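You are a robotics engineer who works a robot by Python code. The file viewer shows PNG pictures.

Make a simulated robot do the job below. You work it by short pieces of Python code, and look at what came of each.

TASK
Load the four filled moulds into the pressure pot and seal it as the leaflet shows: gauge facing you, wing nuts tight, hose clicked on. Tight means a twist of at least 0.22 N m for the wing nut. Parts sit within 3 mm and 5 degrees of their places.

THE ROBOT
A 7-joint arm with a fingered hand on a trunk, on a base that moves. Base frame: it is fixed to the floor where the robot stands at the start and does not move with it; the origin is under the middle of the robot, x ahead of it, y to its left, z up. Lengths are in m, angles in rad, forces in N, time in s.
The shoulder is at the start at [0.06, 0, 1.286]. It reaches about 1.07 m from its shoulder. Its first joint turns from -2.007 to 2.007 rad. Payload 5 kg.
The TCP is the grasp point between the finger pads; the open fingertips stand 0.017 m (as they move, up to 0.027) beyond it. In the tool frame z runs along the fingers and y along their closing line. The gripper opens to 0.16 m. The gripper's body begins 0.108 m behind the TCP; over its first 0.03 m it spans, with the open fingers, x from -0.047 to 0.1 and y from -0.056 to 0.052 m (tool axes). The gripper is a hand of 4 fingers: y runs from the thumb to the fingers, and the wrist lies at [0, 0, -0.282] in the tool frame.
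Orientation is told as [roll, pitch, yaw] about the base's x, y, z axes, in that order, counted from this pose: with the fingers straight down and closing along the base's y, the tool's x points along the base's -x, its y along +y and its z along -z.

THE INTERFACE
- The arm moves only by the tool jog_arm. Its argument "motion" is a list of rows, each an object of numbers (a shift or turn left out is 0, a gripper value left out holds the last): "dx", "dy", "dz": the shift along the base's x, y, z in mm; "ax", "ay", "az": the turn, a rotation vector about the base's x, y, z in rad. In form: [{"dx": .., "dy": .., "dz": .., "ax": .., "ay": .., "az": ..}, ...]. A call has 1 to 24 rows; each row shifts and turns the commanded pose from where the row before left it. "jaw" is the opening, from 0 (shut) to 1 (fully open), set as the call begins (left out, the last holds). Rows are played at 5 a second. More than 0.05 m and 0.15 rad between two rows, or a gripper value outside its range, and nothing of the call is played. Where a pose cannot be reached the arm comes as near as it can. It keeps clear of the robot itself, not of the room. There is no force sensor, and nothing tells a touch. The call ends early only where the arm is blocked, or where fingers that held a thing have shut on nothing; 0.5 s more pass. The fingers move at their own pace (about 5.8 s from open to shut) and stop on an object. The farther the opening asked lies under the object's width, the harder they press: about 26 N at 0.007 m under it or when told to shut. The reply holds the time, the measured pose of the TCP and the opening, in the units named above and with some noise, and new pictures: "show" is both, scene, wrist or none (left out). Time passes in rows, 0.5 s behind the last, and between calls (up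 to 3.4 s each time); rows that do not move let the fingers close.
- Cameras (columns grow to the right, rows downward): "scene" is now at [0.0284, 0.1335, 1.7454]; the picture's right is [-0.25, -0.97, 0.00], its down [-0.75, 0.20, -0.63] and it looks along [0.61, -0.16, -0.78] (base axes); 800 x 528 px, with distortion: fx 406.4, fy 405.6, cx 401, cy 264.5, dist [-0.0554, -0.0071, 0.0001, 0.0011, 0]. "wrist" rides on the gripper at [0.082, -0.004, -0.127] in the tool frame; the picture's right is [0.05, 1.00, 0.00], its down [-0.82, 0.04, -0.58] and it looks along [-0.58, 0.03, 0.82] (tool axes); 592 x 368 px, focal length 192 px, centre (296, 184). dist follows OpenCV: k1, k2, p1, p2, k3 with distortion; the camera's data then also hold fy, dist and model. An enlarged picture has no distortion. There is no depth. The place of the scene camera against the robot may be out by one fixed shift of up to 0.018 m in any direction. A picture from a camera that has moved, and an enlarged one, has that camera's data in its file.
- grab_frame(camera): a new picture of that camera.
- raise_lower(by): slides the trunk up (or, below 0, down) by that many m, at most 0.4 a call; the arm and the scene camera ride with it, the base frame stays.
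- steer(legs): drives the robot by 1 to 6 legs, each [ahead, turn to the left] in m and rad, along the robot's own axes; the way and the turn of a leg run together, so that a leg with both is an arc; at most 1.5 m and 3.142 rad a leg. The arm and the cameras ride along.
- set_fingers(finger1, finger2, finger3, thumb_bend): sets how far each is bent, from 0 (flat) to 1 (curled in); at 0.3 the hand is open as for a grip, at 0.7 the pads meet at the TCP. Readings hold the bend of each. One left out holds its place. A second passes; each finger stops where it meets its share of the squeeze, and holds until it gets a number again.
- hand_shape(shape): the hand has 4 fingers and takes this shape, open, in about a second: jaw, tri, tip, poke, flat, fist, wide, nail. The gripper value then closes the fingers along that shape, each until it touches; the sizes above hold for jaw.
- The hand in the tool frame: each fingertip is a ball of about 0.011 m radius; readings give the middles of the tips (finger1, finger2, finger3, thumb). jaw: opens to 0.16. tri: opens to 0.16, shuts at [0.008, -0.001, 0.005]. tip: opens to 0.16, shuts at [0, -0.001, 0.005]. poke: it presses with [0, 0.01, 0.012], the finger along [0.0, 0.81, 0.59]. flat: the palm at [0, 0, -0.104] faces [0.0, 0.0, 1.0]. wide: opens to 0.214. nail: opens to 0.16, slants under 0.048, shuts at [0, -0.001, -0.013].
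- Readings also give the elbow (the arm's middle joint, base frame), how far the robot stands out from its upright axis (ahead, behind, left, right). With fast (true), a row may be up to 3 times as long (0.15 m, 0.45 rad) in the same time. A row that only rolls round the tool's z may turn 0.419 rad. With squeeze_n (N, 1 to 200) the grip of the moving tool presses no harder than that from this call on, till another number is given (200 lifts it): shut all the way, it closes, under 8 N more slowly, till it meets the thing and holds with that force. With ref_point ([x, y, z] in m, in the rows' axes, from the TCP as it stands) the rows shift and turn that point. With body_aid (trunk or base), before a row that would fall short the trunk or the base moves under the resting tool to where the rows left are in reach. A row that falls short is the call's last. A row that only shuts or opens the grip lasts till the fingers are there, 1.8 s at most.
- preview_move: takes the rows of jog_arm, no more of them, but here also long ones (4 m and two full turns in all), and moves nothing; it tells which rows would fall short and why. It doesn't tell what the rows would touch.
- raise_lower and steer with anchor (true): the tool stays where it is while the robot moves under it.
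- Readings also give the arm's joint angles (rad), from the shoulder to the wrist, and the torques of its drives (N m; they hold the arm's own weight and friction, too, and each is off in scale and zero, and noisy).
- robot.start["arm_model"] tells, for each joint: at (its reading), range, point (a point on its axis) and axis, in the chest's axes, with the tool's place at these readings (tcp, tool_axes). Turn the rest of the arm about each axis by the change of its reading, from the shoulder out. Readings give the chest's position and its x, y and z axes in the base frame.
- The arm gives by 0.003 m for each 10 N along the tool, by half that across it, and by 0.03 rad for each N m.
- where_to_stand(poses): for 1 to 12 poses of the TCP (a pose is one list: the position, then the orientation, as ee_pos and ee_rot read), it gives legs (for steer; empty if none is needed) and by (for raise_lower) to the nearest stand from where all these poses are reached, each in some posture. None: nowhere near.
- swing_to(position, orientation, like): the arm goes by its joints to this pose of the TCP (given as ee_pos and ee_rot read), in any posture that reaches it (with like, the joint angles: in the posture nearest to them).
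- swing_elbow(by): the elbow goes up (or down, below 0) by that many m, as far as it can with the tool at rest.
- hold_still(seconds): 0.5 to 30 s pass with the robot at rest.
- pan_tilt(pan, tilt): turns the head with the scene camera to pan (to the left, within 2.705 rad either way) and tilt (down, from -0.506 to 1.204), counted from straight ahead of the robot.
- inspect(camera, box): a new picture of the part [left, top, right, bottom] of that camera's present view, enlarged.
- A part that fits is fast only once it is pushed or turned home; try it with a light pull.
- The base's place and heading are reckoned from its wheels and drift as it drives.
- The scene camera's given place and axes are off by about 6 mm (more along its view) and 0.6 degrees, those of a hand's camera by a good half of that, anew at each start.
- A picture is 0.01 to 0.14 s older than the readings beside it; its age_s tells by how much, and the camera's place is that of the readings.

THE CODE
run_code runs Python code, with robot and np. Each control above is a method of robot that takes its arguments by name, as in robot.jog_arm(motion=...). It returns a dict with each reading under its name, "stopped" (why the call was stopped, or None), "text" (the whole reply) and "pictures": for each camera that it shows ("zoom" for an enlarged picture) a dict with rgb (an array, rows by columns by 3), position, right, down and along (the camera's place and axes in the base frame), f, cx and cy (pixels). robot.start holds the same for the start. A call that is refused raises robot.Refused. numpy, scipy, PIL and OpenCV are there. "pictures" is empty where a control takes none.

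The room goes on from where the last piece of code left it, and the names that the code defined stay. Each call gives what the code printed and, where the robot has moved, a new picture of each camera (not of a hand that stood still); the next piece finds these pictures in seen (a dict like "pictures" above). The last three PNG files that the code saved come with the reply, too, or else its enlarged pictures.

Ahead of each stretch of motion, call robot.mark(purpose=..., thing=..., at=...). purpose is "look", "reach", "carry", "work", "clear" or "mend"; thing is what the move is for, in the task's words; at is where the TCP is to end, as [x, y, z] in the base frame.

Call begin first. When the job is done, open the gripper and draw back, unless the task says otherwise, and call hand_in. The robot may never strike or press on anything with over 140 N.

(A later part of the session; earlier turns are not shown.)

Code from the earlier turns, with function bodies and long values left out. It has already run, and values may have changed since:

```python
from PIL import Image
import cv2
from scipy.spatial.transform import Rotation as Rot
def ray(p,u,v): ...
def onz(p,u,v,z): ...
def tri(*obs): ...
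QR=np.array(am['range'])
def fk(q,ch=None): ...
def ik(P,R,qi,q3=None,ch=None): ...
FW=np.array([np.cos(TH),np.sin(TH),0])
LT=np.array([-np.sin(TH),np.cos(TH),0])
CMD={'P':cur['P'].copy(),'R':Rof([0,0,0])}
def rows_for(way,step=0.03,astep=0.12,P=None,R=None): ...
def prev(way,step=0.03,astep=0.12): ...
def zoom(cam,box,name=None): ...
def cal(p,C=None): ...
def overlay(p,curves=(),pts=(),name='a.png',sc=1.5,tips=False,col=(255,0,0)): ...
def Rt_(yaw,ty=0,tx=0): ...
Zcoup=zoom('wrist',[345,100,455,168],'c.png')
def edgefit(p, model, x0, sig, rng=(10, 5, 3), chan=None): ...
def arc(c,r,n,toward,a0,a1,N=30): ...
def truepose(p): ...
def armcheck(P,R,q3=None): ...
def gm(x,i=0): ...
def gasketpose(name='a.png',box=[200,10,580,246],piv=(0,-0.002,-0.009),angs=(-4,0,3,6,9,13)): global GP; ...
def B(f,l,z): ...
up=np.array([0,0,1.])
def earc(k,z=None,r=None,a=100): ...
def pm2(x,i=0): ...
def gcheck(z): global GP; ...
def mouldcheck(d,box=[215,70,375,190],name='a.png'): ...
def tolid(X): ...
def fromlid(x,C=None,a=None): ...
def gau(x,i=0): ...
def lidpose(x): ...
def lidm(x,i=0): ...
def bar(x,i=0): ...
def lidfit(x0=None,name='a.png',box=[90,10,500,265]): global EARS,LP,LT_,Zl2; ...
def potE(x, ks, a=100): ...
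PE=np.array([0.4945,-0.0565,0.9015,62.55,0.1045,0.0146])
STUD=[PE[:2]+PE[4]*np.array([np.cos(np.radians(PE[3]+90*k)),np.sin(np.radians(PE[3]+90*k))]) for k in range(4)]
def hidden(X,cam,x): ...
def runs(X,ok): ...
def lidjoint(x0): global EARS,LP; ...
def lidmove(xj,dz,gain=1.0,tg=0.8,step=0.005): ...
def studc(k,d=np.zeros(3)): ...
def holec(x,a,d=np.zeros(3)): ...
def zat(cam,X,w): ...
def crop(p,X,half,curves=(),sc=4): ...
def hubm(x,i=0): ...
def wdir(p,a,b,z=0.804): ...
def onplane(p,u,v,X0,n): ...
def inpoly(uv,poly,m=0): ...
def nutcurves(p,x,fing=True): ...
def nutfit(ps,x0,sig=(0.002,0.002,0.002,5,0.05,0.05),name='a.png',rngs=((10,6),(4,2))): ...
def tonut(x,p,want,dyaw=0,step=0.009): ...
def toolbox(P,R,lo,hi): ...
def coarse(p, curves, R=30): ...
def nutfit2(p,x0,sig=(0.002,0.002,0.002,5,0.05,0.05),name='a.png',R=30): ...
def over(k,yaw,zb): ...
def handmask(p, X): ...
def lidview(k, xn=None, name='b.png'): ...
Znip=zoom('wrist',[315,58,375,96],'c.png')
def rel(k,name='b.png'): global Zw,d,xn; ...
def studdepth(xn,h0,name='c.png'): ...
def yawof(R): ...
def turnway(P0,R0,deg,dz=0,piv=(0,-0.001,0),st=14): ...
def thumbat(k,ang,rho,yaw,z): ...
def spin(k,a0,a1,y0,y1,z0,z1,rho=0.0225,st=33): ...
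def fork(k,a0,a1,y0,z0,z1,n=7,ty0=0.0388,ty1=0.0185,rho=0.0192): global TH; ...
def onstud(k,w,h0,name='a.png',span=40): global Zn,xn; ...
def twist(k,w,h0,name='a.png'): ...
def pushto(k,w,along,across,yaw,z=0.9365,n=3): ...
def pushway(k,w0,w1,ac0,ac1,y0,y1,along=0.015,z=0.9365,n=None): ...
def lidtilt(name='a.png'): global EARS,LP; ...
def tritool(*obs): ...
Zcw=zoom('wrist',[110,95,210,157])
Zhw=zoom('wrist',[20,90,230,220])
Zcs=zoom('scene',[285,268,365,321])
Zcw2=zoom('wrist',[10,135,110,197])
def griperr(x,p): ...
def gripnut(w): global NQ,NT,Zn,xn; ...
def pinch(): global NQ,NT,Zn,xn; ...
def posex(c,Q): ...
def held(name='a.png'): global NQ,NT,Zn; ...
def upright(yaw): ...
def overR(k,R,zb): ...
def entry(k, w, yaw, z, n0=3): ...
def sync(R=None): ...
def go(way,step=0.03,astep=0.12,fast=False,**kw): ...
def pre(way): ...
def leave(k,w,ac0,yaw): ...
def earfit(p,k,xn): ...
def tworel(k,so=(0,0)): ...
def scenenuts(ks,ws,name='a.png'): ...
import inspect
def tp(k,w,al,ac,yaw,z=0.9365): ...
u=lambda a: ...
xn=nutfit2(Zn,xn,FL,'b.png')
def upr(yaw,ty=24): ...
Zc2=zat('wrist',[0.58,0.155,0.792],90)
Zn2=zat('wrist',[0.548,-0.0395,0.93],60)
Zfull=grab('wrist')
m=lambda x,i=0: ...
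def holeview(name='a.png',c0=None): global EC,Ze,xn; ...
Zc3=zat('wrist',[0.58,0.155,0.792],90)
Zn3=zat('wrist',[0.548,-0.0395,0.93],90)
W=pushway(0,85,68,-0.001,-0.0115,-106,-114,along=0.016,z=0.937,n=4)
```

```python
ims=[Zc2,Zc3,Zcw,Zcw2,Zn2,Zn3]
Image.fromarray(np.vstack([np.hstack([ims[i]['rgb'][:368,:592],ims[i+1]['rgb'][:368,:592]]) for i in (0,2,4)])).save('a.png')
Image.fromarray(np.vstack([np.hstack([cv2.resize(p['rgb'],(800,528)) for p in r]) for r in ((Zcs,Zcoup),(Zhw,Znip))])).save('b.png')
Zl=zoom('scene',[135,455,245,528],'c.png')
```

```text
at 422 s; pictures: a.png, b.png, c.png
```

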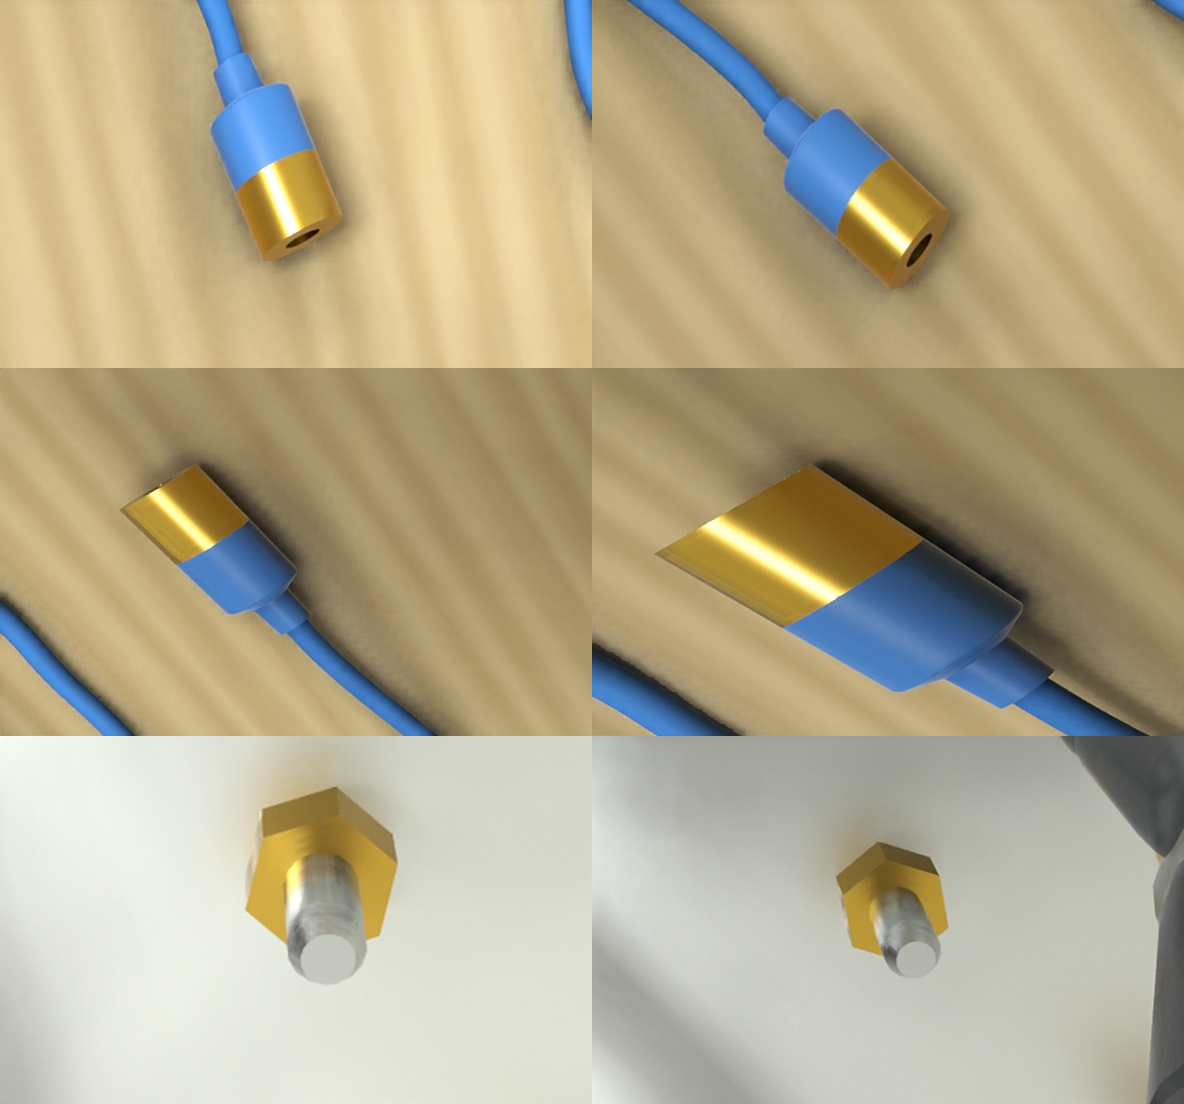

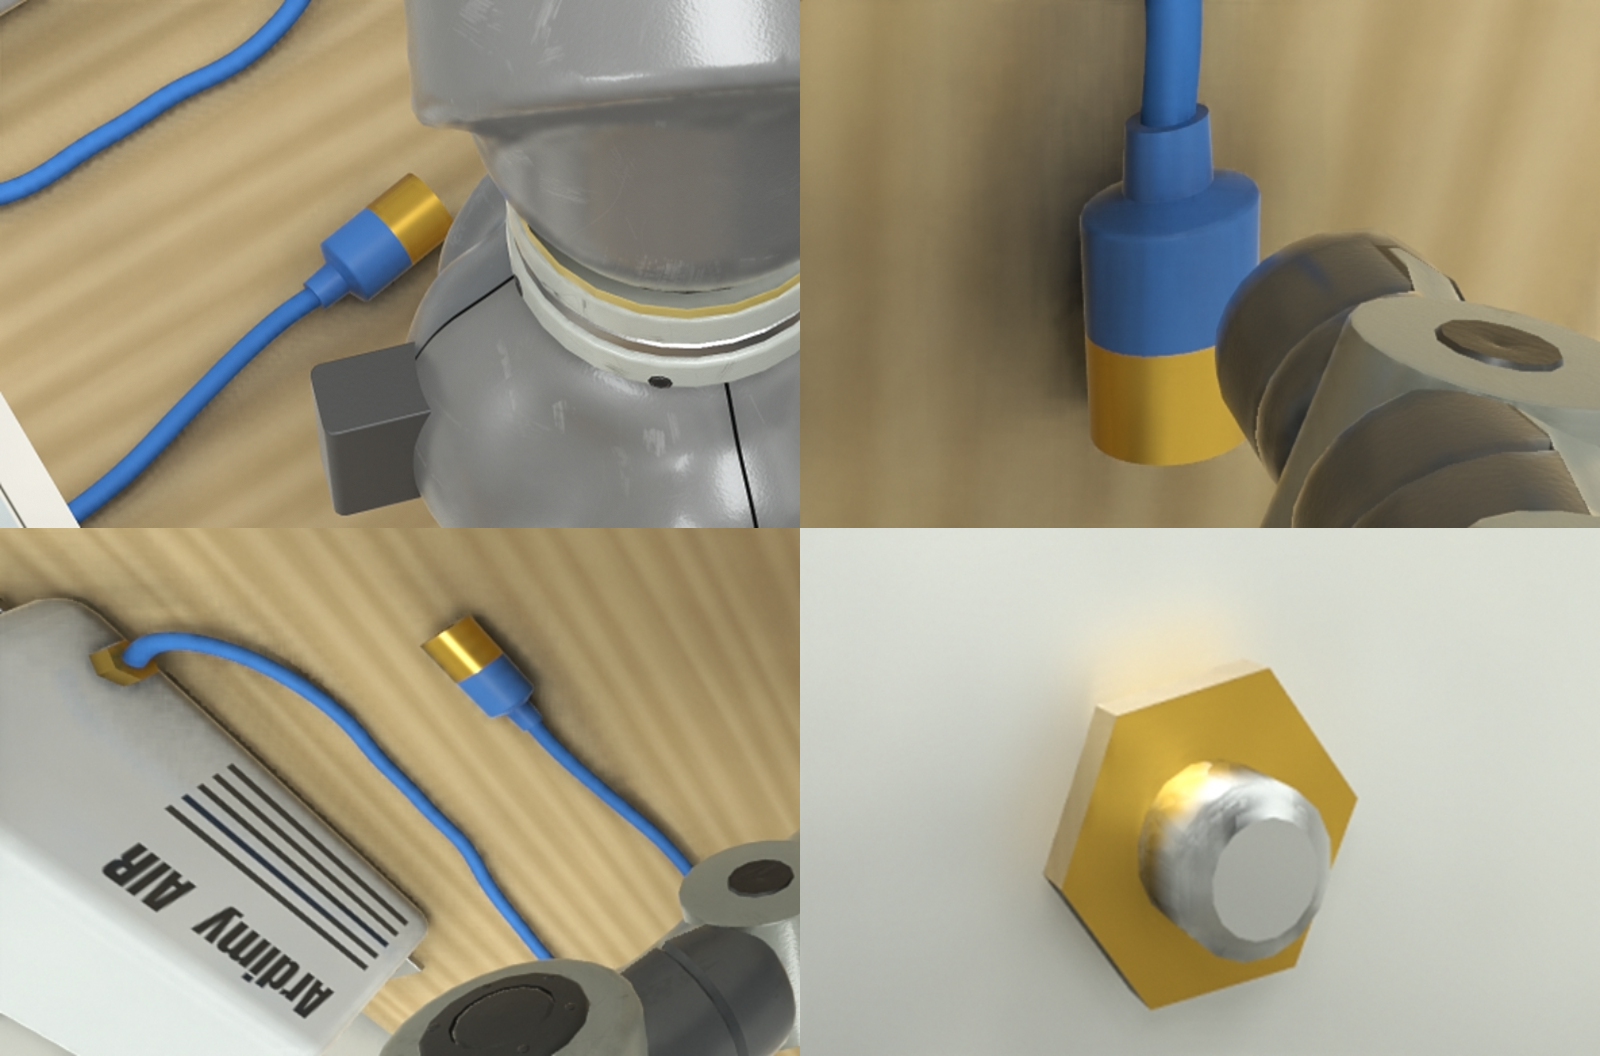

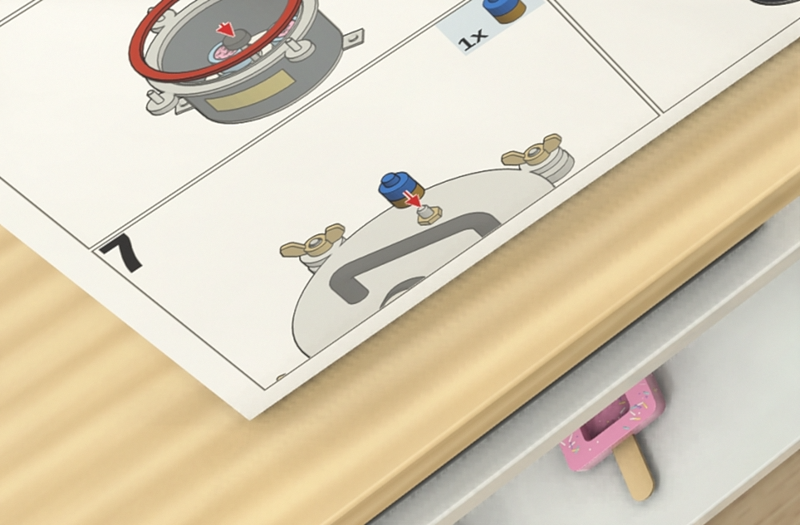

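```python
def axv(az,el): return np.array([np.cos(np.radians(el))*np.cos(np.radians(az)),np.cos(np.radians(el))*np.sin(np.radians(az)),np.sin(np.radians(el))])
def coupc(p,c,a,g,mouth=True):
    r,L1,L2,rn,L3,rh=g; o=cal(p)['position']; v=o-c; vp=v-(v@a)*a; D=np.linalg.norm(vp); vp/=D; s=np.cross(a,vp); L=[]
    for sg in (1,-1):
        for rr,t0,t1,N in ((r,0.001,L2-0.001,24),(rn,L2+0.004,L3-0.001,8)):
            k=rr/D; L.append(c+rr*(sg*s*np.sqrt(1-k*k)+vp*k)+np.outer(np.linspace(t0,t1,N),a))
    L.append(arc(c+a*L1,r,a,vp,-75,75)); L.append(arc(c,r,a,vp,-75,75)); L.append(arc(c+a*L3,rn*0.93,a,vp,-70,70,10))
    if mouth: L.append(arc(c,r,a,-vp,-75,75)); L.append(arc(c,rh,a,vp,-180,180))
    return L
ps=[Zc2,Zc3,Zcw,Zcw2,Zcs]; mo=[1,1,0,0,0]
print(tri((Zc2,302,238),(Zc3,918-592,250),(Zcw,160,486-368),(Zcs,432,197)),tri((Zc2,231,62),(Zc3,779-592,115),(Zcw,296,628-368),(Zcs,315,294)))
c0=tri((Zc2,302,238),(Zc3,918-592,250),(Zcw,160,486-368),(Zcs,432,197))[0]; c1=tri((Zc2,231,62),(Zc3,779-592,115),(Zcw,296,628-368),(Zcs,315,294))[0]
d=c1-c0; az=np.degrees(np.arctan2(d[1],d[0])); print(az,np.linalg.norm(d))
g0=[0.011,0.018,0.033,0.005,np.linalg.norm(d),0.0043]
offs=[coarse(p,coupc(p,c0,axv(az,0),g0,m_),20) for p,m_ in zip(ps,mo)]
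def m(x,i=0): return coupc(ps[i],x[:3]+x[11+3*i:14+3*i],axv(x[3],x[4]),x[5:11],mo[i])
x,e=edgefit(ps,m,np.r_[c0,az,0,g0,np.ravel(offs)],[0.003]*3+[5,5]+[0.002]*6+[0.0005]*15,rng=(10,6,3,2)); print(x[:11].round(4),e,(x[11:].reshape(-1,3)*1000).round(1))
T=[]
for i in range(4): overlay(ps[i],m(x,i),name='a.png',sc=1); T.append(np.array(Image.open('a.png')))
Image.fromarray(np.vstack([np.hstack(T[:2]),np.hstack(T[2:])])).save('a.png')
CG=x[5:11].copy(); CM=x[:3]+x[11:].reshape(-1,3).mean(0); CA=axv(x[3],x[4]); print(CM,CA)
```

```text
(array([0.5716, 0.1336, 0.8138]), [0.0026, 0.0016, 0.0043, 0.0061]) (array([0.556 , 0.1686, 0.8127]), [0.0023, 0.0019, 0.0044, 0.0054])
114.09891828706587 0.03834058315913234
[  0.573    0.1321   0.8169 115.6888   0.7084   0.0099   0.0181   0.0331   0.0044   0.0399   0.0042] (442, 0.35) [[  4.9   4.   -0.2]
 [  4.9   1.2  -0.4]
 [  3.6   5.7 -19.5]
 [ -9.3  -1.2  -0.1]
 [ -5.1   7.5  -2.9]]
[0.5728 0.1355 0.8123] [-0.4335  0.9011  0.0124]
at 422 s; pictures: a.png
```

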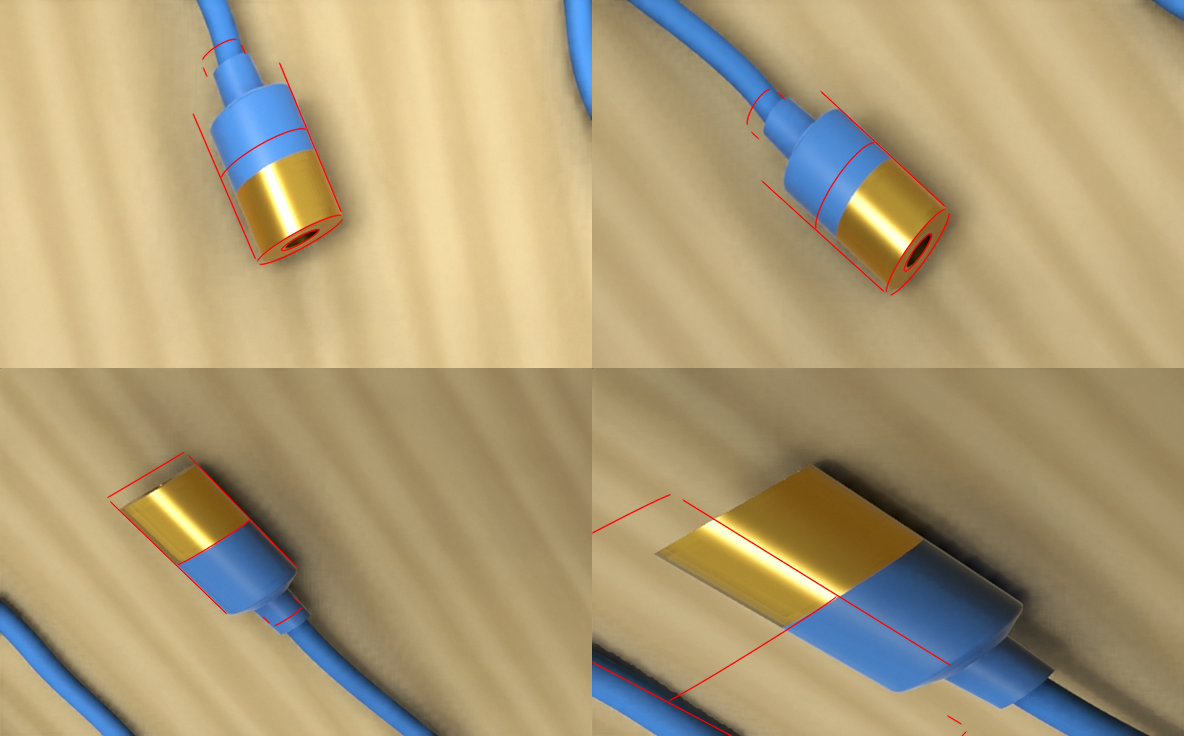

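```python
for p,u_,v_ in ((Zcw,160,486-368),(Zcs,432,197),(Zc2,302,238),(Zc3,918-592,250)): print(onz(cal(p),u_,v_,0.792),p.get('t'))
c0=onz(cal(Zc2),302,238,0.792); c1=onz(cal(Zc2),231,66,0.792); d=c1-c0; az=np.degrees(np.arctan2(d[1],d[0])); print(az,np.linalg.norm(d))
Zc4=zat('wrist',c0+d/3,90); Zc5=zat('scene',c0+d/2,70)
ps=[Zc2,Zc3,Zc4,Zc5]; mo=[1,1,1,0]
g0=[0.0105,0.0155,0.029,0.0047,np.linalg.norm(d),0.0043]
offs=[coarse(p,coupc(p,c0,axv(az,0),g0,m_),25) for p,m_ in zip(ps,mo)]
x,e=edgefit(ps,m,np.r_[c0,az,0,g0,np.ravel(offs)],[0.003]*3+[5,5]+[0.002]*6+[0.0005]*12,rng=(8,6,3,2)); print(x[:11].round(4),e,(x[11:].reshape(-1,3)*1000).round(1))
T=[]
for i in range(4): overlay(ps[i],m(x,i),name='a.png',sc=1); T.append(cv2.resize(np.array(Image.open('a.png')),(592,368)))
Image.fromarray(np.vstack([np.hstack(T[:2]),np.hstack(T[2:])])).save('a.png')
CG=x[5:11].copy(); CM=x[:3]+x[11:].reshape(-1,3).mean(0); CA=axv(x[3],x[4]); print(CM,CA)
```

```text
[0.5792 0.1428 0.792 ] 307.7
[0.5808 0.1421 0.792 ] 307.7
[0.5817 0.1431 0.792 ] 403.9
[0.5807 0.1409 0.792 ] 407.1
115.09209362867529 0.0396400091577144
[  0.5814   0.1429   0.7926 114.8061  -0.3796   0.0099   0.015    0.029    0.0047   0.04     0.0041] (674, 0.24) [[ 0.2  0.  -0.1]
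 [-0.6 -2.4  0.6]
 [-0.6 -0.3  0.4]
 [-1.4 -0.3 -0.8]]
[0.5808 0.1422 0.7926] [-0.4195  0.9077 -0.0066]
at 422 s; pictures: a.png
```

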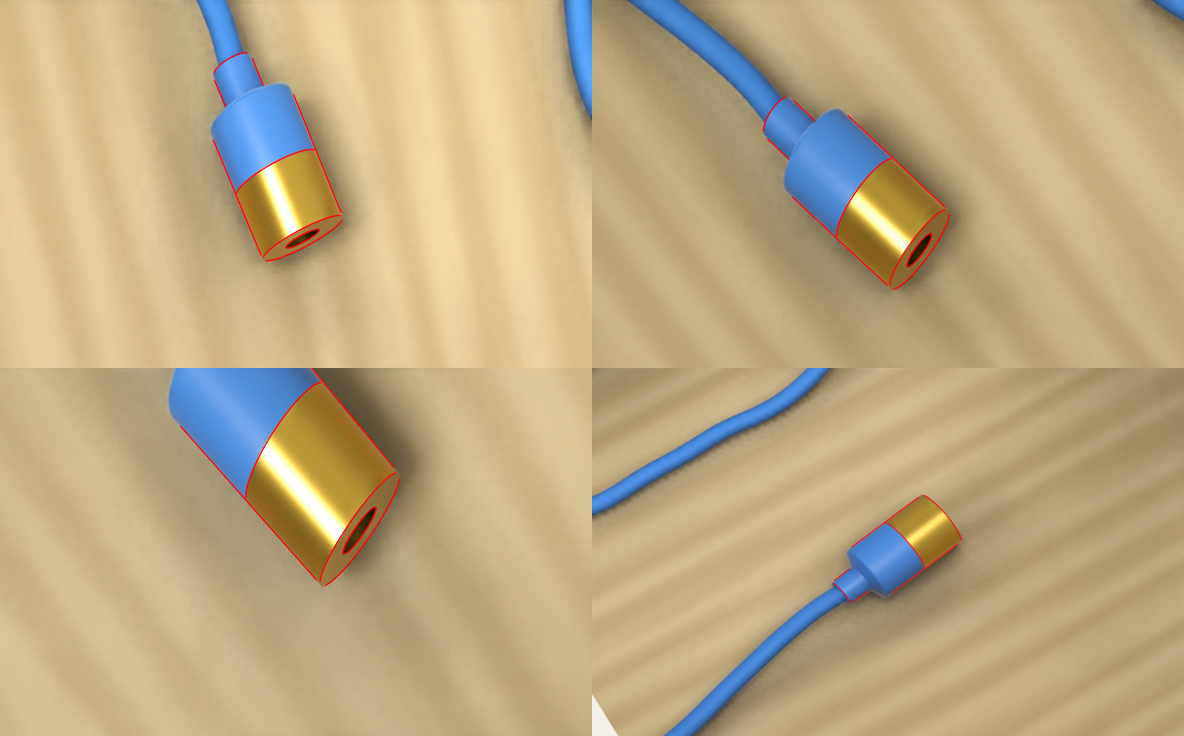

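```python
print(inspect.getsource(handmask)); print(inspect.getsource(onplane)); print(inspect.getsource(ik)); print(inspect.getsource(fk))
def toolx(p,u,v,x):
    P_,R_=truepose(p); o,d=ray(cal(p),u,v); o=R_.T@(o-P_); d=R_.T@d; return o+d*(x-o[0])/d[0]
Image.fromarray(cv2.resize(Zfull['rgb'],None,fx=2.5,fy=2.5,interpolation=cv2.INTER_CUBIC)).save('a.png'); print(Zfull['tips'])
Zh1=zoom('scene',[215,195,365,330],'b.png')
Zh2=zoom('scene',[300,165,470,285],'c.png')
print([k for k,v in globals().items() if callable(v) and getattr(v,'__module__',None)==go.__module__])
```

```text
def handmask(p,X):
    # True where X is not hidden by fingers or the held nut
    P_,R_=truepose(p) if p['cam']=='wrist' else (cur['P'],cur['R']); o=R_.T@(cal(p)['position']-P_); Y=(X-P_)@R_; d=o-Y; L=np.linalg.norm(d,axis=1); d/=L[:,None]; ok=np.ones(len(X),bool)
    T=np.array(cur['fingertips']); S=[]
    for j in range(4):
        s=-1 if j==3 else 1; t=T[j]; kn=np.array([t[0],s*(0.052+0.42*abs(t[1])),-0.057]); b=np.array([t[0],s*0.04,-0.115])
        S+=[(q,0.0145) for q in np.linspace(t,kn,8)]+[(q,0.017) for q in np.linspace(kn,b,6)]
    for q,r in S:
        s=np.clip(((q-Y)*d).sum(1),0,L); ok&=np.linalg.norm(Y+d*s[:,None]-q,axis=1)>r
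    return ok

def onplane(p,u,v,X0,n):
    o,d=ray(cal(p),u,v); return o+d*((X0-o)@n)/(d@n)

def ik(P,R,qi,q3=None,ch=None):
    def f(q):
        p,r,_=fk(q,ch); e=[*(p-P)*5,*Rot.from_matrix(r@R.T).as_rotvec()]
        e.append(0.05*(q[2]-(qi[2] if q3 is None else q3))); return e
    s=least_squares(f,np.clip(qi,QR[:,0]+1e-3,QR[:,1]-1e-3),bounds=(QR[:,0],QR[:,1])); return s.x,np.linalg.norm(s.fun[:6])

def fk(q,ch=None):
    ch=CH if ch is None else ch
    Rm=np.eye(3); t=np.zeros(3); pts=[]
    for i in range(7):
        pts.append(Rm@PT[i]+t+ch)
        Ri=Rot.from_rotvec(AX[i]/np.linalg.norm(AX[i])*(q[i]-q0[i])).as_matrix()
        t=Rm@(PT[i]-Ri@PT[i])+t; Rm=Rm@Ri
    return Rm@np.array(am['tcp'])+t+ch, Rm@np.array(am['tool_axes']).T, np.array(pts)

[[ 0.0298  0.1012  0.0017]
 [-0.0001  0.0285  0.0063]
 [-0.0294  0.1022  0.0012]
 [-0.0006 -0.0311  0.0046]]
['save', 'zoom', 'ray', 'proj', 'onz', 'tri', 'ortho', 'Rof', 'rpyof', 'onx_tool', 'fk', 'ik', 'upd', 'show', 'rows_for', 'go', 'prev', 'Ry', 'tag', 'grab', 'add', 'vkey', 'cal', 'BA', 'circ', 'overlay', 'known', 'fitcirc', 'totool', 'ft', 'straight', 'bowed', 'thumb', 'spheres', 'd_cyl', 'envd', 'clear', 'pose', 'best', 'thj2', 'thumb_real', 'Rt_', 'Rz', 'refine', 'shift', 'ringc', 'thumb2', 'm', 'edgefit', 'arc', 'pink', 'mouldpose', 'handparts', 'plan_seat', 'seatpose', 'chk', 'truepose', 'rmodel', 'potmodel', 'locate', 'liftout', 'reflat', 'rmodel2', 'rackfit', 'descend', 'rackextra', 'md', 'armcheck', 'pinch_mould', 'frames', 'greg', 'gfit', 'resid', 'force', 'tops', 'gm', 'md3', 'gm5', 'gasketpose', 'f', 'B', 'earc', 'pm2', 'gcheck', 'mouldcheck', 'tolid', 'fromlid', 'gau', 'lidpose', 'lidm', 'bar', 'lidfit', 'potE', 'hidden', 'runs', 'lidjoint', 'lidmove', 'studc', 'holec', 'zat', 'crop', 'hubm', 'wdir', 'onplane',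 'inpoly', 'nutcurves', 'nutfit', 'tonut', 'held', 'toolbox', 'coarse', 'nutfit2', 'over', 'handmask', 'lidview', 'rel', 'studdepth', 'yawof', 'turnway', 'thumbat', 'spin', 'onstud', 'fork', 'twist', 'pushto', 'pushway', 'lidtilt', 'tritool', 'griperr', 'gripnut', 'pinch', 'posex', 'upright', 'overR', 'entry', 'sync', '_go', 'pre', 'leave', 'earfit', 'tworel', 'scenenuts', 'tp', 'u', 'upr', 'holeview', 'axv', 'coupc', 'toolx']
at 422 s; pictures: a.png, b.png, c.png
```

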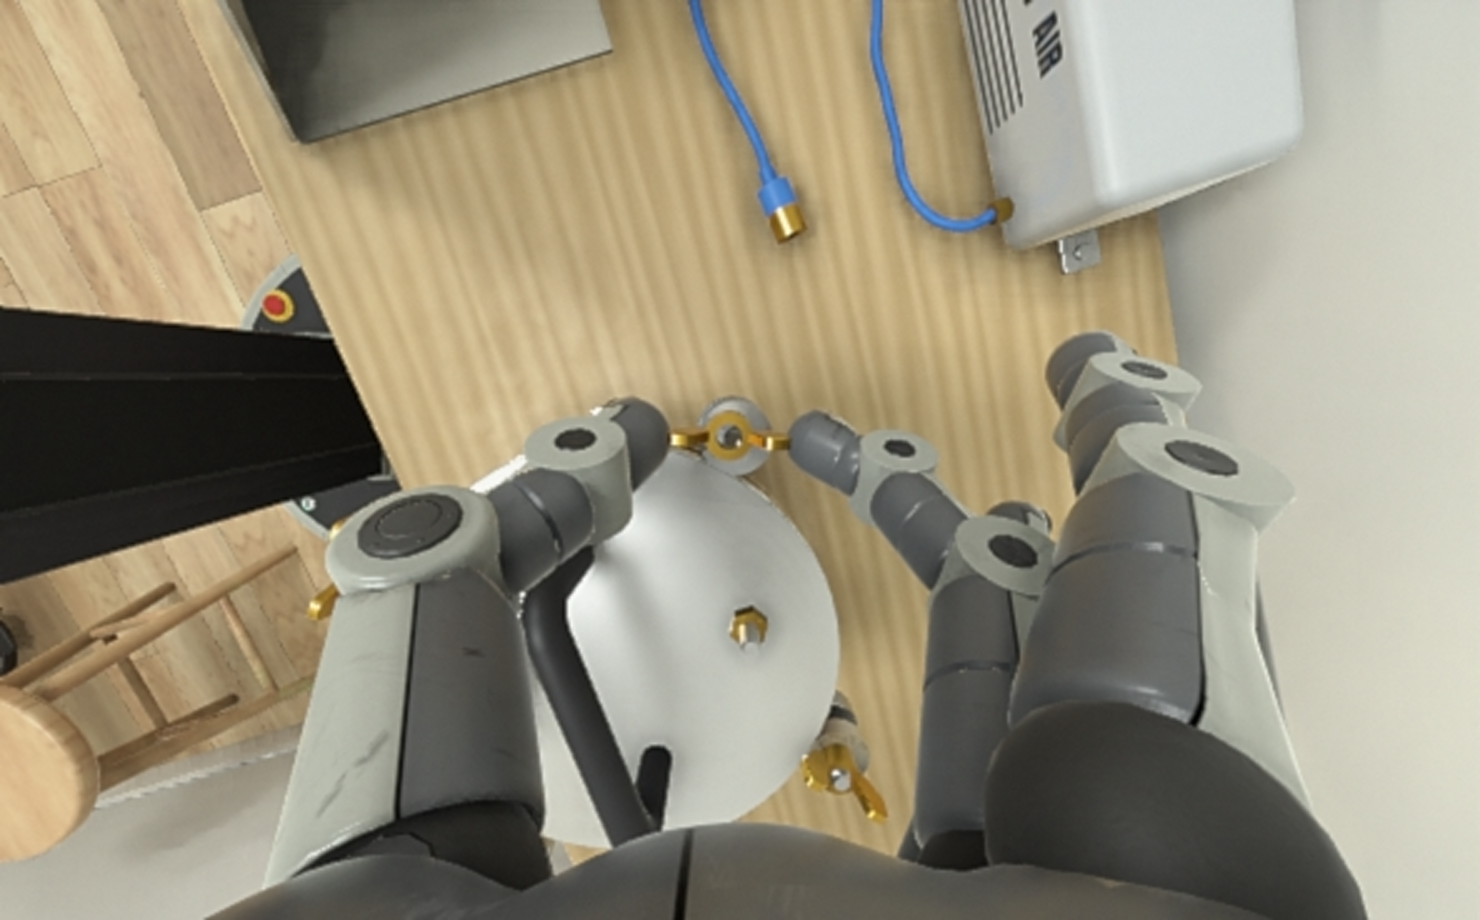

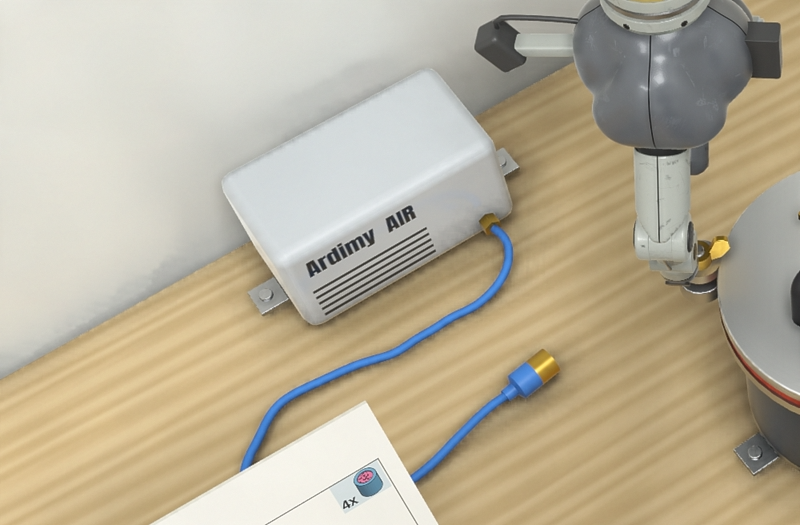

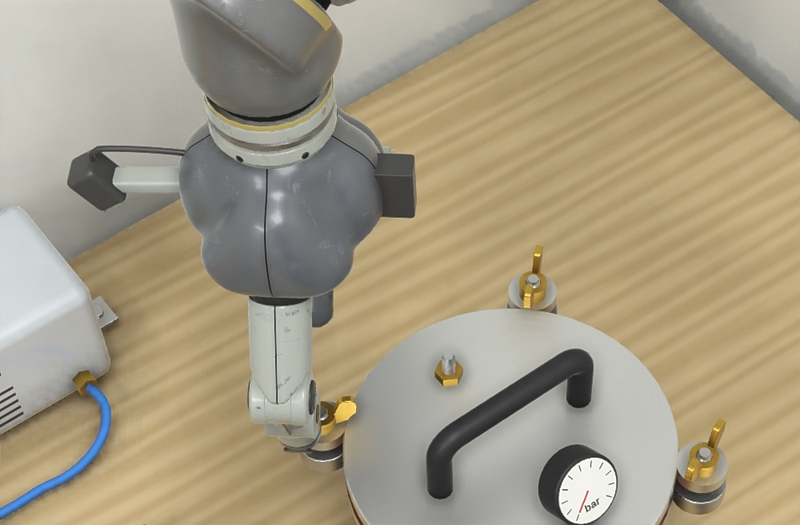

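```python
s=2.5
for nm,(u_,v_),x_,(u2,v2) in (('th1',(574,439),0.0135,(622,440)),('th2',(410,525),0.0165,(496,535)),('f2a',(899,448),0.012,(861,447)),('f2b',(1013,551),0.013,(957,540)),('f1a',(1144,370),0.042,(1090,364)),('f1b',(1201,458),0.043,(1117,440))):
    a=toolx(Zfull,u_/s,v_/s,x_); b=toolx(Zfull,u2/s,v2/s,x_); print(nm,a,np.linalg.norm(a-b))
q=cal(Zfull)
print('compressor bottom front',[onz(q,u_/s,v_/s,0.787).round(3) for u_,v_ in ((1003,240),(980,120),(960,10))])
print('hose',[onz(q,u_/s,v_/s,0.785).round(3) for u_,v_ in ((930,215),(900,170),(893,120),(877,50),(878,2),(765,165),(730,95),(700,40),(693,2))])
print('leaflet',[onz(q,u_/s,v_/s,0.783).round(3) for u_,v_ in ((305,142),(611,50),(598,2))])
q=cal(Zh1); print('comp',[onz(q,u_,v_,0.785).round(3) for u_,v_ in ((320,324),(508,216))]); print('hose',[onz(q,u_,v_,0.785).round(3) for u_,v_ in ((490,295),(440,323),(395,353),(340,370),(280,402),(247,465),(415,478))])
```

```text
th1 [ 0.0135 -0.0407 -0.0198] 0.012268301893908562
th2 [ 0.0165 -0.0612 -0.0566] 0.017106104807740375
f2a [ 0.012   0.0458 -0.0161] 0.010502345405637095
f2b [ 0.013   0.0583 -0.0551] 0.011004728078023149
f1a [ 0.042   0.0902 -0.0272] 0.011127627397830027
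f1b [ 0.043   0.0726 -0.0639] 0.011389875469270939
compressor bottom front [array([0.714, 0.143, 0.787]), array([0.693, 0.21 , 0.787]), array([0.676, 0.267, 0.787])]
hose [array([0.668, 0.158, 0.785]), array([0.647, 0.183, 0.785]), array([0.641, 0.21 , 0.785]), array([0.63 , 0.247, 0.785]), array([0.629, 0.271, 0.785]), array([0.565, 0.184, 0.785]), array([0.544, 0.222, 0.785]), array([0.527, 0.25 , 0.785]), array([0.523, 0.269, 0.785])]
leaflet [array([0.296, 0.193, 0.783]), array([0.475, 0.245, 0.783]), array([0.469, 0.269, 0.783])]
comp [array([0.668, 0.289, 0.785]), array([0.714, 0.142, 0.785])]
hose [array([0.651, 0.17 , 0.785]), array([0.64 , 0.209, 0.785]), array([0.627, 0.244, 0.785]), array([0.626, 0.283, 0.785]), array([0.615, 0.326, 0.785]), array([0.575, 0.354, 0.785]), array([0.527, 0.25 , 0.785])]
at 422 s; pictures: none, as the robot has not moved
```

```python
NIP=np.array([0.548,-0.0395,0.921])
def seg(a,b,r0,r1,n=6): return [(*p,r) for p,r in zip(np.linspace(a,b,n),np.linspace(r0,r1,n))]
def handS(spare='flat'):
    S={}
    S['th']=seg([0,-0.0215,0.0045],[0,-0.0345,-0.019],0.0125,0.0135)+seg([0,-0.0345,-0.019],[0,-0.058,-0.055],0.0135,0.016)+seg([0,-0.058,-0.055],[0,-0.04,-0.11],0.017,0.017)+[(sx*0.005,-0.0345,-0.019,0.0125) for sx in (1,-1)]+[(sx*0.006,-0.058,-0.055,0.017) for sx in (1,-1)]
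    S['f2']=seg([0,0.0195,0.006],[0,0.039,-0.015],0.011,0.013)+seg([0,0.039,-0.015],[0,0.055,-0.054],0.013,0.014)+seg([0,0.055,-0.054],[0,0.035,-0.11],0.014,0.014)
    for nm,x_ in (('f1',0.03),('f3',-0.03)):
        S[nm]=[]
        for ch in ([[0.125,-0.0155],[0.106,-0.039],[0.08,-0.071]],)+(() if spare=='flat' else ([[0.098,0.003],[0.089,-0.026],[0.072,-0.063]],)):
            k=[[x_,*c] for c in ch]+[[x_,0.035,-0.11]]; S[nm]+=seg(k[0],k[1],0.011,0.013)+seg(k[1],k[2],0.013,0.014)+seg(k[2],k[3],0.014,0.014)
    S['palm']=[(x_,y_,z_,0.022) for x_ in (-0.028,0,0.028) for y_ in (-0.035,0,0.032) for z_ in (-0.127,-0.155)]+[(-0.06,y_,z_,0.01) for y_ in(-0.012,0.012) for z_ in (-0.14,-0.17)]
    S['cam']=[(x_,y_,z_,0.008) for x_,z_ in ((0.094,-0.122),(0.075,-0.135),(0.105,-0.14)) for y_ in (-0.014,0.006)]
    S['wrist']=seg([0,0,-0.19],[0,0,-0.282],0.038,0.05)
    return {k:np.array(v) for k,v in S.items()}
def dseg(X,a,b):
    a=np.array(a);b=np.array(b); t=np.clip((X-a)@(b-a)/((b-a)@(b-a)),0,1); return np.linalg.norm(X-a-t[:,None]*(b-a),axis=1)
def dcyl(X,c,r,zt):
    a=np.linalg.norm(X[:,:2]-c[:2],axis=1)-r; b=X[:,2]-zt; return np.where((a>0)&(b>0),np.hypot(a,b),np.maximum(a,b))
WING=[75.7,-112.5,-51.4,-31.7]
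def envD(X):
    c=np.array([*PE[:2],0]); h=u(107.5)*0.042; D={}
    D['lid']=dcyl(X,c,0.093,0.917); D['bench']=X[:,2]-0.782
    D['handle']=np.minimum.reduce([dseg(X,c+h*0.8+up*0.959,c-h*0.8+up*0.959)]+[dseg(X,c+s*h+up*0.917,c+s*h+up*0.952) for s in (1,-1)]+[dseg(X,c+s*h*0.85+up*0.959,c+s*h+up*0.953) for s in (1,-1)])-0.006
    D['gauge']=np.linalg.norm(X-[0.441,-0.074,0.946],axis=1)-0.022
    for k in range(4):
        s=np.array([*STUD[k],0.931]); D['nut%d'%k]=np.minimum(dseg(X,s+u(WING[k])*0.014,s-u(WING[k])*0.014)-0.0075,dcyl(X,s,0.014,0.917))
    f=X@FW; l=X@LT; D['leaf']=np.maximum.reduce([0.109-l,X[:,2]-1.06,f-(0.523-(X[:,2]-0.782)*0.18)]); D['wall']=0.85-f
    n=(X-[0.714,0.143,0])@[-0.954,-0.3,0]; t=(X-[0.714,0.143,0])@[-0.3,0.954,0]; D['comp']=np.maximum.reduce([n,-t-0.005,t-0.16,X[:,2]-0.867])
    return D
def hclear(P,R,H,skip=()):
    out=[]
    for nm,S in H.items():
        for k,d in envD(P+S[:,:3]@R.T).items():
            if (nm,k) not in skip: out.append((round(float((d-S[:,3]).min())*1000,1),nm,k))
    return sorted(out)[:2]
H=handS()
for sg,nm in ((1,'camera on top'),(-1,'camera under')):
    print(nm)
    for yaw in range(-260,101,15):
        row=[]
        for be in (45,55,62):
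            R=Rt_(yaw,sg*be); P=NIP+up*0.021-R@[0,-0.001,0.004]; row.append(hclear(P,R,H)[0])
        if row[0][0]>-6: print(yaw,row)
```

```text
camera on top
-260 [(-4.1, 'f2', 'handle'), (-5.3, 'f2', 'handle'), (-5.5, 'f2', 'handle')]
-185 [(-3.5, 'f2', 'handle'), (-10.7, 'f2', 'handle'), (-17.0, 'f3', 'gauge')]
-170 [(6.0, 'f2', 'handle'), (-1.5, 'f2', 'handle'), (-6.5, 'f2', 'handle')]
-155 [(2.5, 'th', 'handle'), (-4.4, 'th', 'handle'), (-8.5, 'th', 'handle')]
-140 [(-4.0, 'th', 'handle'), (-11.5, 'th', 'handle'), (-16.8, 'th', 'handle')]
-65 [(-1.4, 'th', 'handle'), (-3.5, 'th', 'handle'), (-4.1, 'th', 'handle')]
-50 [(8.2, 'th', 'handle'), (9.2, 'th', 'handle'), (9.7, 'th', 'handle')]
-35 [(12.1, 'th', 'lid'), (12.2, 'th', 'lid'), (12.3, 'th', 'lid')]
-20 [(12.1, 'th', 'lid'), (12.2, 'th', 'lid'), (9.2, 'th', 'nut3')]
-5 [(12.1, 'th', 'lid'), (11.4, 'th', 'nut3'), (9.1, 'th', 'nut3')]
10 [(12.1, 'th', 'lid'), (12.2, 'th', 'lid'), (12.3, 'th', 'lid')]
25 [(11.5, 'f2', 'nut0'), (9.3, 'f2', 'nut0'), (7.8, 'f2', 'nut0')]
40 [(12.1, 'th', 'lid'), (9.7, 'f2', 'nut0'), (6.7, 'f2', 'nut0')]
55 [(12.1, 'th', 'lid'), (12.2, 'th', 'lid'), (10.6, 'f2', 'nut0')]
70 [(11.5, 'f3', 'lid'), (6.3, 'f3', 'lid'), (2.9, 'f3', 'lid')]
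85 [(0.3, 'f3', 'nut1'), (-0.1, 'f3', 'nut1'), (-3.3, 'f3', 'lid')]
100 [(-4.1, 'f2', 'handle'), (-5.3, 'f2', 'handle'), (-5.5, 'f2', 'handle')]
camera under
-245 [(-4.1, 'f2', 'handle'), (-5.3, 'f2', 'handle'), (-5.6, 'f2', 'handle')]
-230 [(4.4, 'f2', 'handle'), (0.6, 'f1', 'lid'), (-3.3, 'f1', 'lid')]
-215 [(11.3, 'f1', 'lid'), (6.1, 'f1', 'lid'), (2.7, 'f1', 'lid')]
-200 [(12.1, 'th', 'lid'), (12.2, 'th', 'lid'), (10.2, 'f2', 'nut3')]
-185 [(12.1, 'th', 'lid'), (10.1, 'f2', 'nut3'), (7.1, 'f2', 'nut3')]
-170 [(12.1, 'th', 'lid'), (10.3, 'f2', 'nut3'), (8.9, 'f2', 'nut3')]
-155 [(12.1, 'th', 'lid'), (12.2, 'th', 'lid'), (12.0, 'th', 'nut0')]
-140 [(12.1, 'th', 'lid'), (10.5, 'th', 'nut0'), (8.4, 'th', 'nut0')]
-125 [(12.1, 'th', 'lid'), (12.2, 'th', 'lid'), (9.3, 'th', 'nut0')]
-110 [(12.1, 'th', 'lid'), (12.2, 'th', 'lid'), (12.3, 'th', 'lid')]
-95 [(8.2, 'th', 'handle'), (9.3, 'th', 'handle'), (9.8, 'th', 'handle')]
-80 [(-1.4, 'th', 'handle'), (-3.4, 'th', 'handle'), (-4.0, 'th', 'handle')]
-5 [(-4.0, 'th', 'handle'), (-11.5, 'th', 'handle'), (-16.8, 'th', 'handle')]
10 [(2.4, 'th', 'handle'), (-4.6, 'th', 'handle'), (-8.6, 'th', 'handle')]
25 [(6.1, 'f2', 'handle'), (-1.3, 'f2', 'handle'), (-6.4, 'f2', 'handle')]
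40 [(-3.5, 'f2', 'handle'), (-10.7, 'f2', 'handle'), (-16.2, 'f1', 'gauge')]
at 422 s; pictures: none, as the robot has not moved
```

```python
print(QR.round(2))
for yaw,be in ((-50,50),(-50,55),(-50,62),(-50,70),(-42,55),(-42,62),(-212,-48),(-100,-50)):
    R=Rt_(yaw,be); P=NIP+up*0.021-R@[0,-0.001,0.004]; print(yaw,be,hclear(P,R,handS('both')))
    for q3 in (0.4,0.8,1.2): armcheck(P,R,q3)
GP=CM+CA*0.02; GP[2]=0.7935
for lam in (20,25,30,35):
  for oy in (0,0.01):
    R=Rt_(-65.2,-lam); P=GP-R@[0,-0.001+oy,0.005]; print(lam,oy,hclear(P,R,H,skip=[('th','bench'),('f2','bench')])); 
armcheck(P,R,0.8); armcheck(P,R,0.4)
```

```text
[[-1.95  1.95]
 [-0.31  2.71]
 [-2.57  2.57]
 [ 0.03  2.57]
 [-2.86  2.86]
 [-2.86  2.86]
 [-3.    3.  ]]
-50 50 [(8.7, 'th', 'handle'), (12.2, 'th', 'lid')]
ik [ 0.55  1.23  0.4   1.24 -0.46  1.76 -1.54] 0.0 elbow [ 0.3892 -0.1855  1.3815] lat -0.281 wrist lat -0.38 fwd 0.611
ik [ 0.76  1.37  0.8   1.24 -0.85  1.79 -1.32] 0.0 elbow [ 0.3581 -0.246   1.3371] lat -0.331 wrist lat -0.38 fwd 0.611
ik [ 0.91  1.6   1.2   1.24 -1.33  1.97 -1.16] 0.0 elbow [ 0.3262 -0.2837  1.2604] lat -0.359 wrist lat -0.38 fwd 0.611
-50 55 [(9.2, 'th', 'handle'), (12.2, 'th', 'lid')]
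ik [ 0.55  1.3   0.4   1.15 -0.5   1.9  -1.62] 0.0 elbow [ 0.3945 -0.1875  1.3555] lat -0.284 wrist lat -0.394 fwd 0.618
ik [ 0.75  1.43  0.8   1.15 -0.88  1.92 -1.4 ] 0.0 elbow [ 0.364  -0.2425  1.3136] lat -0.329 wrist lat -0.394 fwd 0.618
ik [ 0.88  1.64  1.2   1.15 -1.35  2.08 -1.26] 0.0 elbow [ 0.3333 -0.2748  1.2437] lat -0.353 wrist lat -0.394 fwd 0.618
-50 62 [(9.7, 'th', 'handle'), (12.3, 'th', 'lid')]
ik [ 0.54  1.4   0.4   1.01 -0.58  2.12 -1.74] 0.0 elbow [ 0.4006 -0.187   1.3165] lat -0.285 wrist lat -0.41 fwd 0.625
ik [ 0.71  1.52  0.8   1.01 -0.94  2.13 -1.54] 0.0 elbow [ 0.3721 -0.2335  1.2793] lat -0.323 wrist lat -0.41 fwd 0.625
ik [ 0.83  1.7   1.2   1.01 -1.39  2.26 -1.41] 0.0 elbow [ 0.344  -0.2588  1.2202] lat -0.34 wrist lat -0.41 fwd 0.625
-50 70 [(10.3, 'th', 'handle'), (12.3, 'th', 'lid')]
ik [ 0.52  1.52  0.4   0.83 -0.73  2.42 -1.92] 0.0 elbow [ 0.4049 -0.1807  1.2674] lat -0.28 wrist lat -0.425 fwd 0.632
ik [ 0.67  1.62  0.8   0.83 -1.07  2.41 -1.74] 0.0 elbow [ 0.3807 -0.2163  1.2379] lat -0.308 wrist lat -0.425 fwd 0.632
ik [ 0.76  1.78  1.2   0.83 -1.51  2.53 -1.65] 0.0 elbow [ 0.3573 -0.2343  1.193 ] lat -0.32 wrist lat -0.425 fwd 0.632
-42 55 [(12.2, 'th', 'lid'), (12.9, 'f2', 'lid')]
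ik [ 0.49  1.33  0.4   1.06 -0.64  2.03 -1.74] 0.0 elbow [ 0.4068 -0.1689  1.3418] lat -0.27 wrist lat -0.378 fwd 0.646
ik [ 0.67  1.45  0.8   1.06 -1.01  2.07 -1.55] 0.0 elbow [ 0.3813 -0.2201  1.3033] lat -0.312 wrist lat -0.378 fwd 0.646
ik [ 0.8   1.65  1.2   1.06 -1.48  2.25 -1.45] 0.0 elbow [ 0.3554 -0.2504  1.2407] lat -0.335 wrist lat -0.378 fwd 0.646
-42 62 [(12.3, 'th', 'lid'), (13.1, 'f2', 'lid')]
ik [ 0.48  1.44  0.4   0.9  -0.76  2.28 -1.89] 0.0 elbow [ 0.4129 -0.1649  1.2992] lat -0.267 wrist lat -0.393 fwd 0.656
ik [ 0.63  1.55  0.8   0.9  -1.12  2.31 -1.72] 0.0 elbow [ 0.3902 -0.2063  1.2669] lat -0.301 wrist lat -0.393 fwd 0.656
ik [ 0.74  1.71  1.2   0.9  -1.59  2.47 -1.65] 0.0 elbow [ 0.3676 -0.2293  1.2167] lat -0.318 wrist lat -0.393 fwd 0.656
-212 -48 [(-7.6, 'f1', 'lid'), (12.2, 'th', 'lid')]
ik [ 0.44  1.26  0.4   1.13 -0.7   1.93  1.39] 0.0 elbow [ 0.4104 -0.1491  1.3688] lat -0.251 wrist lat -0.338 fwd 0.662
ik [ 0.63  1.39  0.8   1.13 -1.09  2.01  1.56] 0.0 elbow [ 0.3882 -0.2058  1.3287] lat -0.3 wrist lat -0.338 fwd 0.662
ik [ 0.77  1.6   1.2   1.13 -1.58  2.22  1.64] 0.0 elbow [ 0.3645 -0.2422  1.2613] lat -0.329 wrist lat -0.338 fwd 0.662
-100 -50 [(12.2, 'th', 'lid'), (12.7, 'f2', 'lid')]
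ik [-0.01  1.06  0.4   1.69 -1.61  1.63  0.8 ] 0.0 elbow [0.4148 0.0195 1.445 ] lat -0.09 wrist lat 0.016 fwd 0.613
ik [ 0.27  1.24  0.8   1.69 -2.1   2.04  0.7 ] 0.0 elbow [ 0.4287 -0.0742  1.3874] lat -0.184 wrist lat 0.016 fwd 0.613
ik [ 0.47  1.52  1.15  1.69 -2.86  2.68  0.25] 0.0001 elbow [ 0.4219 -0.1445  1.2876] lat -0.25 wrist lat 0.016 fwd 0.613
20 0 [(-8.8, 'f3', 'comp'), (-1.6, 'f1', 'comp')]
20 0.01 [(1.1, 'f3', 'comp'), (8.3, 'f1', 'comp')]
25 0 [(-8.5, 'f3', 'comp'), (-1.5, 'f1', 'comp')]
25 0.01 [(1.5, 'f3', 'comp'), (6.4, 'f1', 'bench')]
30 0 [(-8.1, 'f3', 'comp'), (-1.5, 'f1', 'comp')]
30 0.01 [(1.8, 'f3', 'comp'), (3.3, 'f1', 'bench')]
35 0 [(-7.7, 'f3', 'comp'), (-1.5, 'f1', 'comp')]
35 0.01 [(0.1, 'f1', 'bench'), (2.2, 'f3', 'comp')]
ik [ 0.01  1.46  0.8   1.64 -2.23  1.63  0.75] 0.0 elbow [0.4484 0.0231 1.3003] lat -0.095 wrist lat 0.165 fwd 0.558
ik [-0.29  1.26  0.4   1.64 -1.73  1.19  0.92] 0.0 elbow [0.4195 0.1226 1.3701] lat 0.008 wrist lat 0.165 fwd 0.558
at 422 s; pictures: none, as the robot has not moved
```

```python
RP=Rot.from_rotvec(-u(114.8)*np.radians(2.0)).as_matrix()@Rt_(-65.2,-30); print(RP[:,1])
GT=np.array([0,0.0015,0.005]); GP=CM+CA*0.021; GP[2]=0.7935; PG=GP-RP@GT
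PH=PG+up*0.035-u(24.8)*0.018
W=leave(0,72,-0.0115,-114); P=W[-1][0]
W+=[(P+[-0.005,0.035,0.012],Rt_(-104,-6),0.03),(np.array([0.555,0.125,0.92]),Rt_(-78,-22),0.035),(PH+[0,-0.003,0.025],RP,0.03),(PH,RP,0.02)]
def pathclear(W,H,skip=(),i0=0):
    P,R=CMD['P'].copy(),CMD['R'].copy()
    for i,r in enumerate(rows_for(W)[0]):
        P=P+np.array([r['dx'],r['dy'],r['dz']])/1000; R=Rot.from_rotvec([r['ax'],r['ay'],r['az']]).as_matrix()@R
        if i>=i0: print(i,P.round(3),hclear(P,R,H,skip))
Ho=handS(); Ho['th'][:,1]-=0.015; Ho['f2'][:,1]+=0.015
pathclear(W,Ho,i0=3); prev(W)
R=Rt_(-48,60); prev([(PH,RP),(PH+[0,-0.05,0.17],Rt_(-60,10)),(NIP+up*0.021-R@GT,R)])
```

```text
[0.9072 0.4192 0.0349]
3 [0.567 0.039 0.95 ] [(-0.7, 'th', 'nut0'), (24.6, 'th', 'lid')]
4 [0.567 0.039 0.962] [(10.1, 'th', 'nut0'), (35.2, 'th', 'lid')]
5 [0.564 0.057 0.968] [(21.2, 'th', 'nut0'), (41.5, 'f2', 'nut0')]
6 [0.562 0.074 0.974] [(34.7, 'th', 'nut0'), (45.2, 'f2', 'nut0')]
7 [0.561 0.084 0.964] [(33.0, 'th', 'nut0'), (43.8, 'f2', 'nut0')]
8 [0.559 0.095 0.953] [(34.4, 'th', 'nut0'), (46.5, 'f2', 'nut0')]
9 [0.558 0.105 0.942] [(38.5, 'th', 'nut0'), (53.0, 'f2', 'nut0')]
10 [0.556 0.115 0.931] [(44.8, 'th', 'nut0'), (48.7, 'palm', 'leaf')]
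11 [0.555 0.125 0.92 ] [(36.7, 'palm', 'leaf'), (45.1, 'f1', 'comp')]
12 [0.554 0.134 0.899] [(24.7, 'f1', 'comp'), (26.8, 'palm', 'leaf')]
13 [0.554 0.143 0.879] [(16.9, 'palm', 'leaf'), (18.8, 'f1', 'comp')]
14 [0.553 0.152 0.858] [(6.9, 'palm', 'leaf'), (14.5, 'f3', 'comp')]
15 [0.553 0.154 0.845] [(5.1, 'palm', 'leaf'), (14.0, 'f3', 'comp')]
16 [0.553 0.155 0.833] [(3.2, 'palm', 'leaf'), (13.6, 'f3', 'comp')]
every row is in reach
fingertips at the last pose, as now bent (base frame): [[0.653, 0.238, 0.835], [0.587, 0.167, 0.828], [0.673, 0.19, 0.865], [0.513, 0.133, 0.826]]
every row is in reach
fingertips at the last pose, as now bent (base frame): [[0.642, 0.041, 0.977], [0.574, -0.016, 0.94], [0.662, 0.019, 0.925], [0.513, -0.071, 0.941]]
at 422 s; pictures: scene, wrist
```

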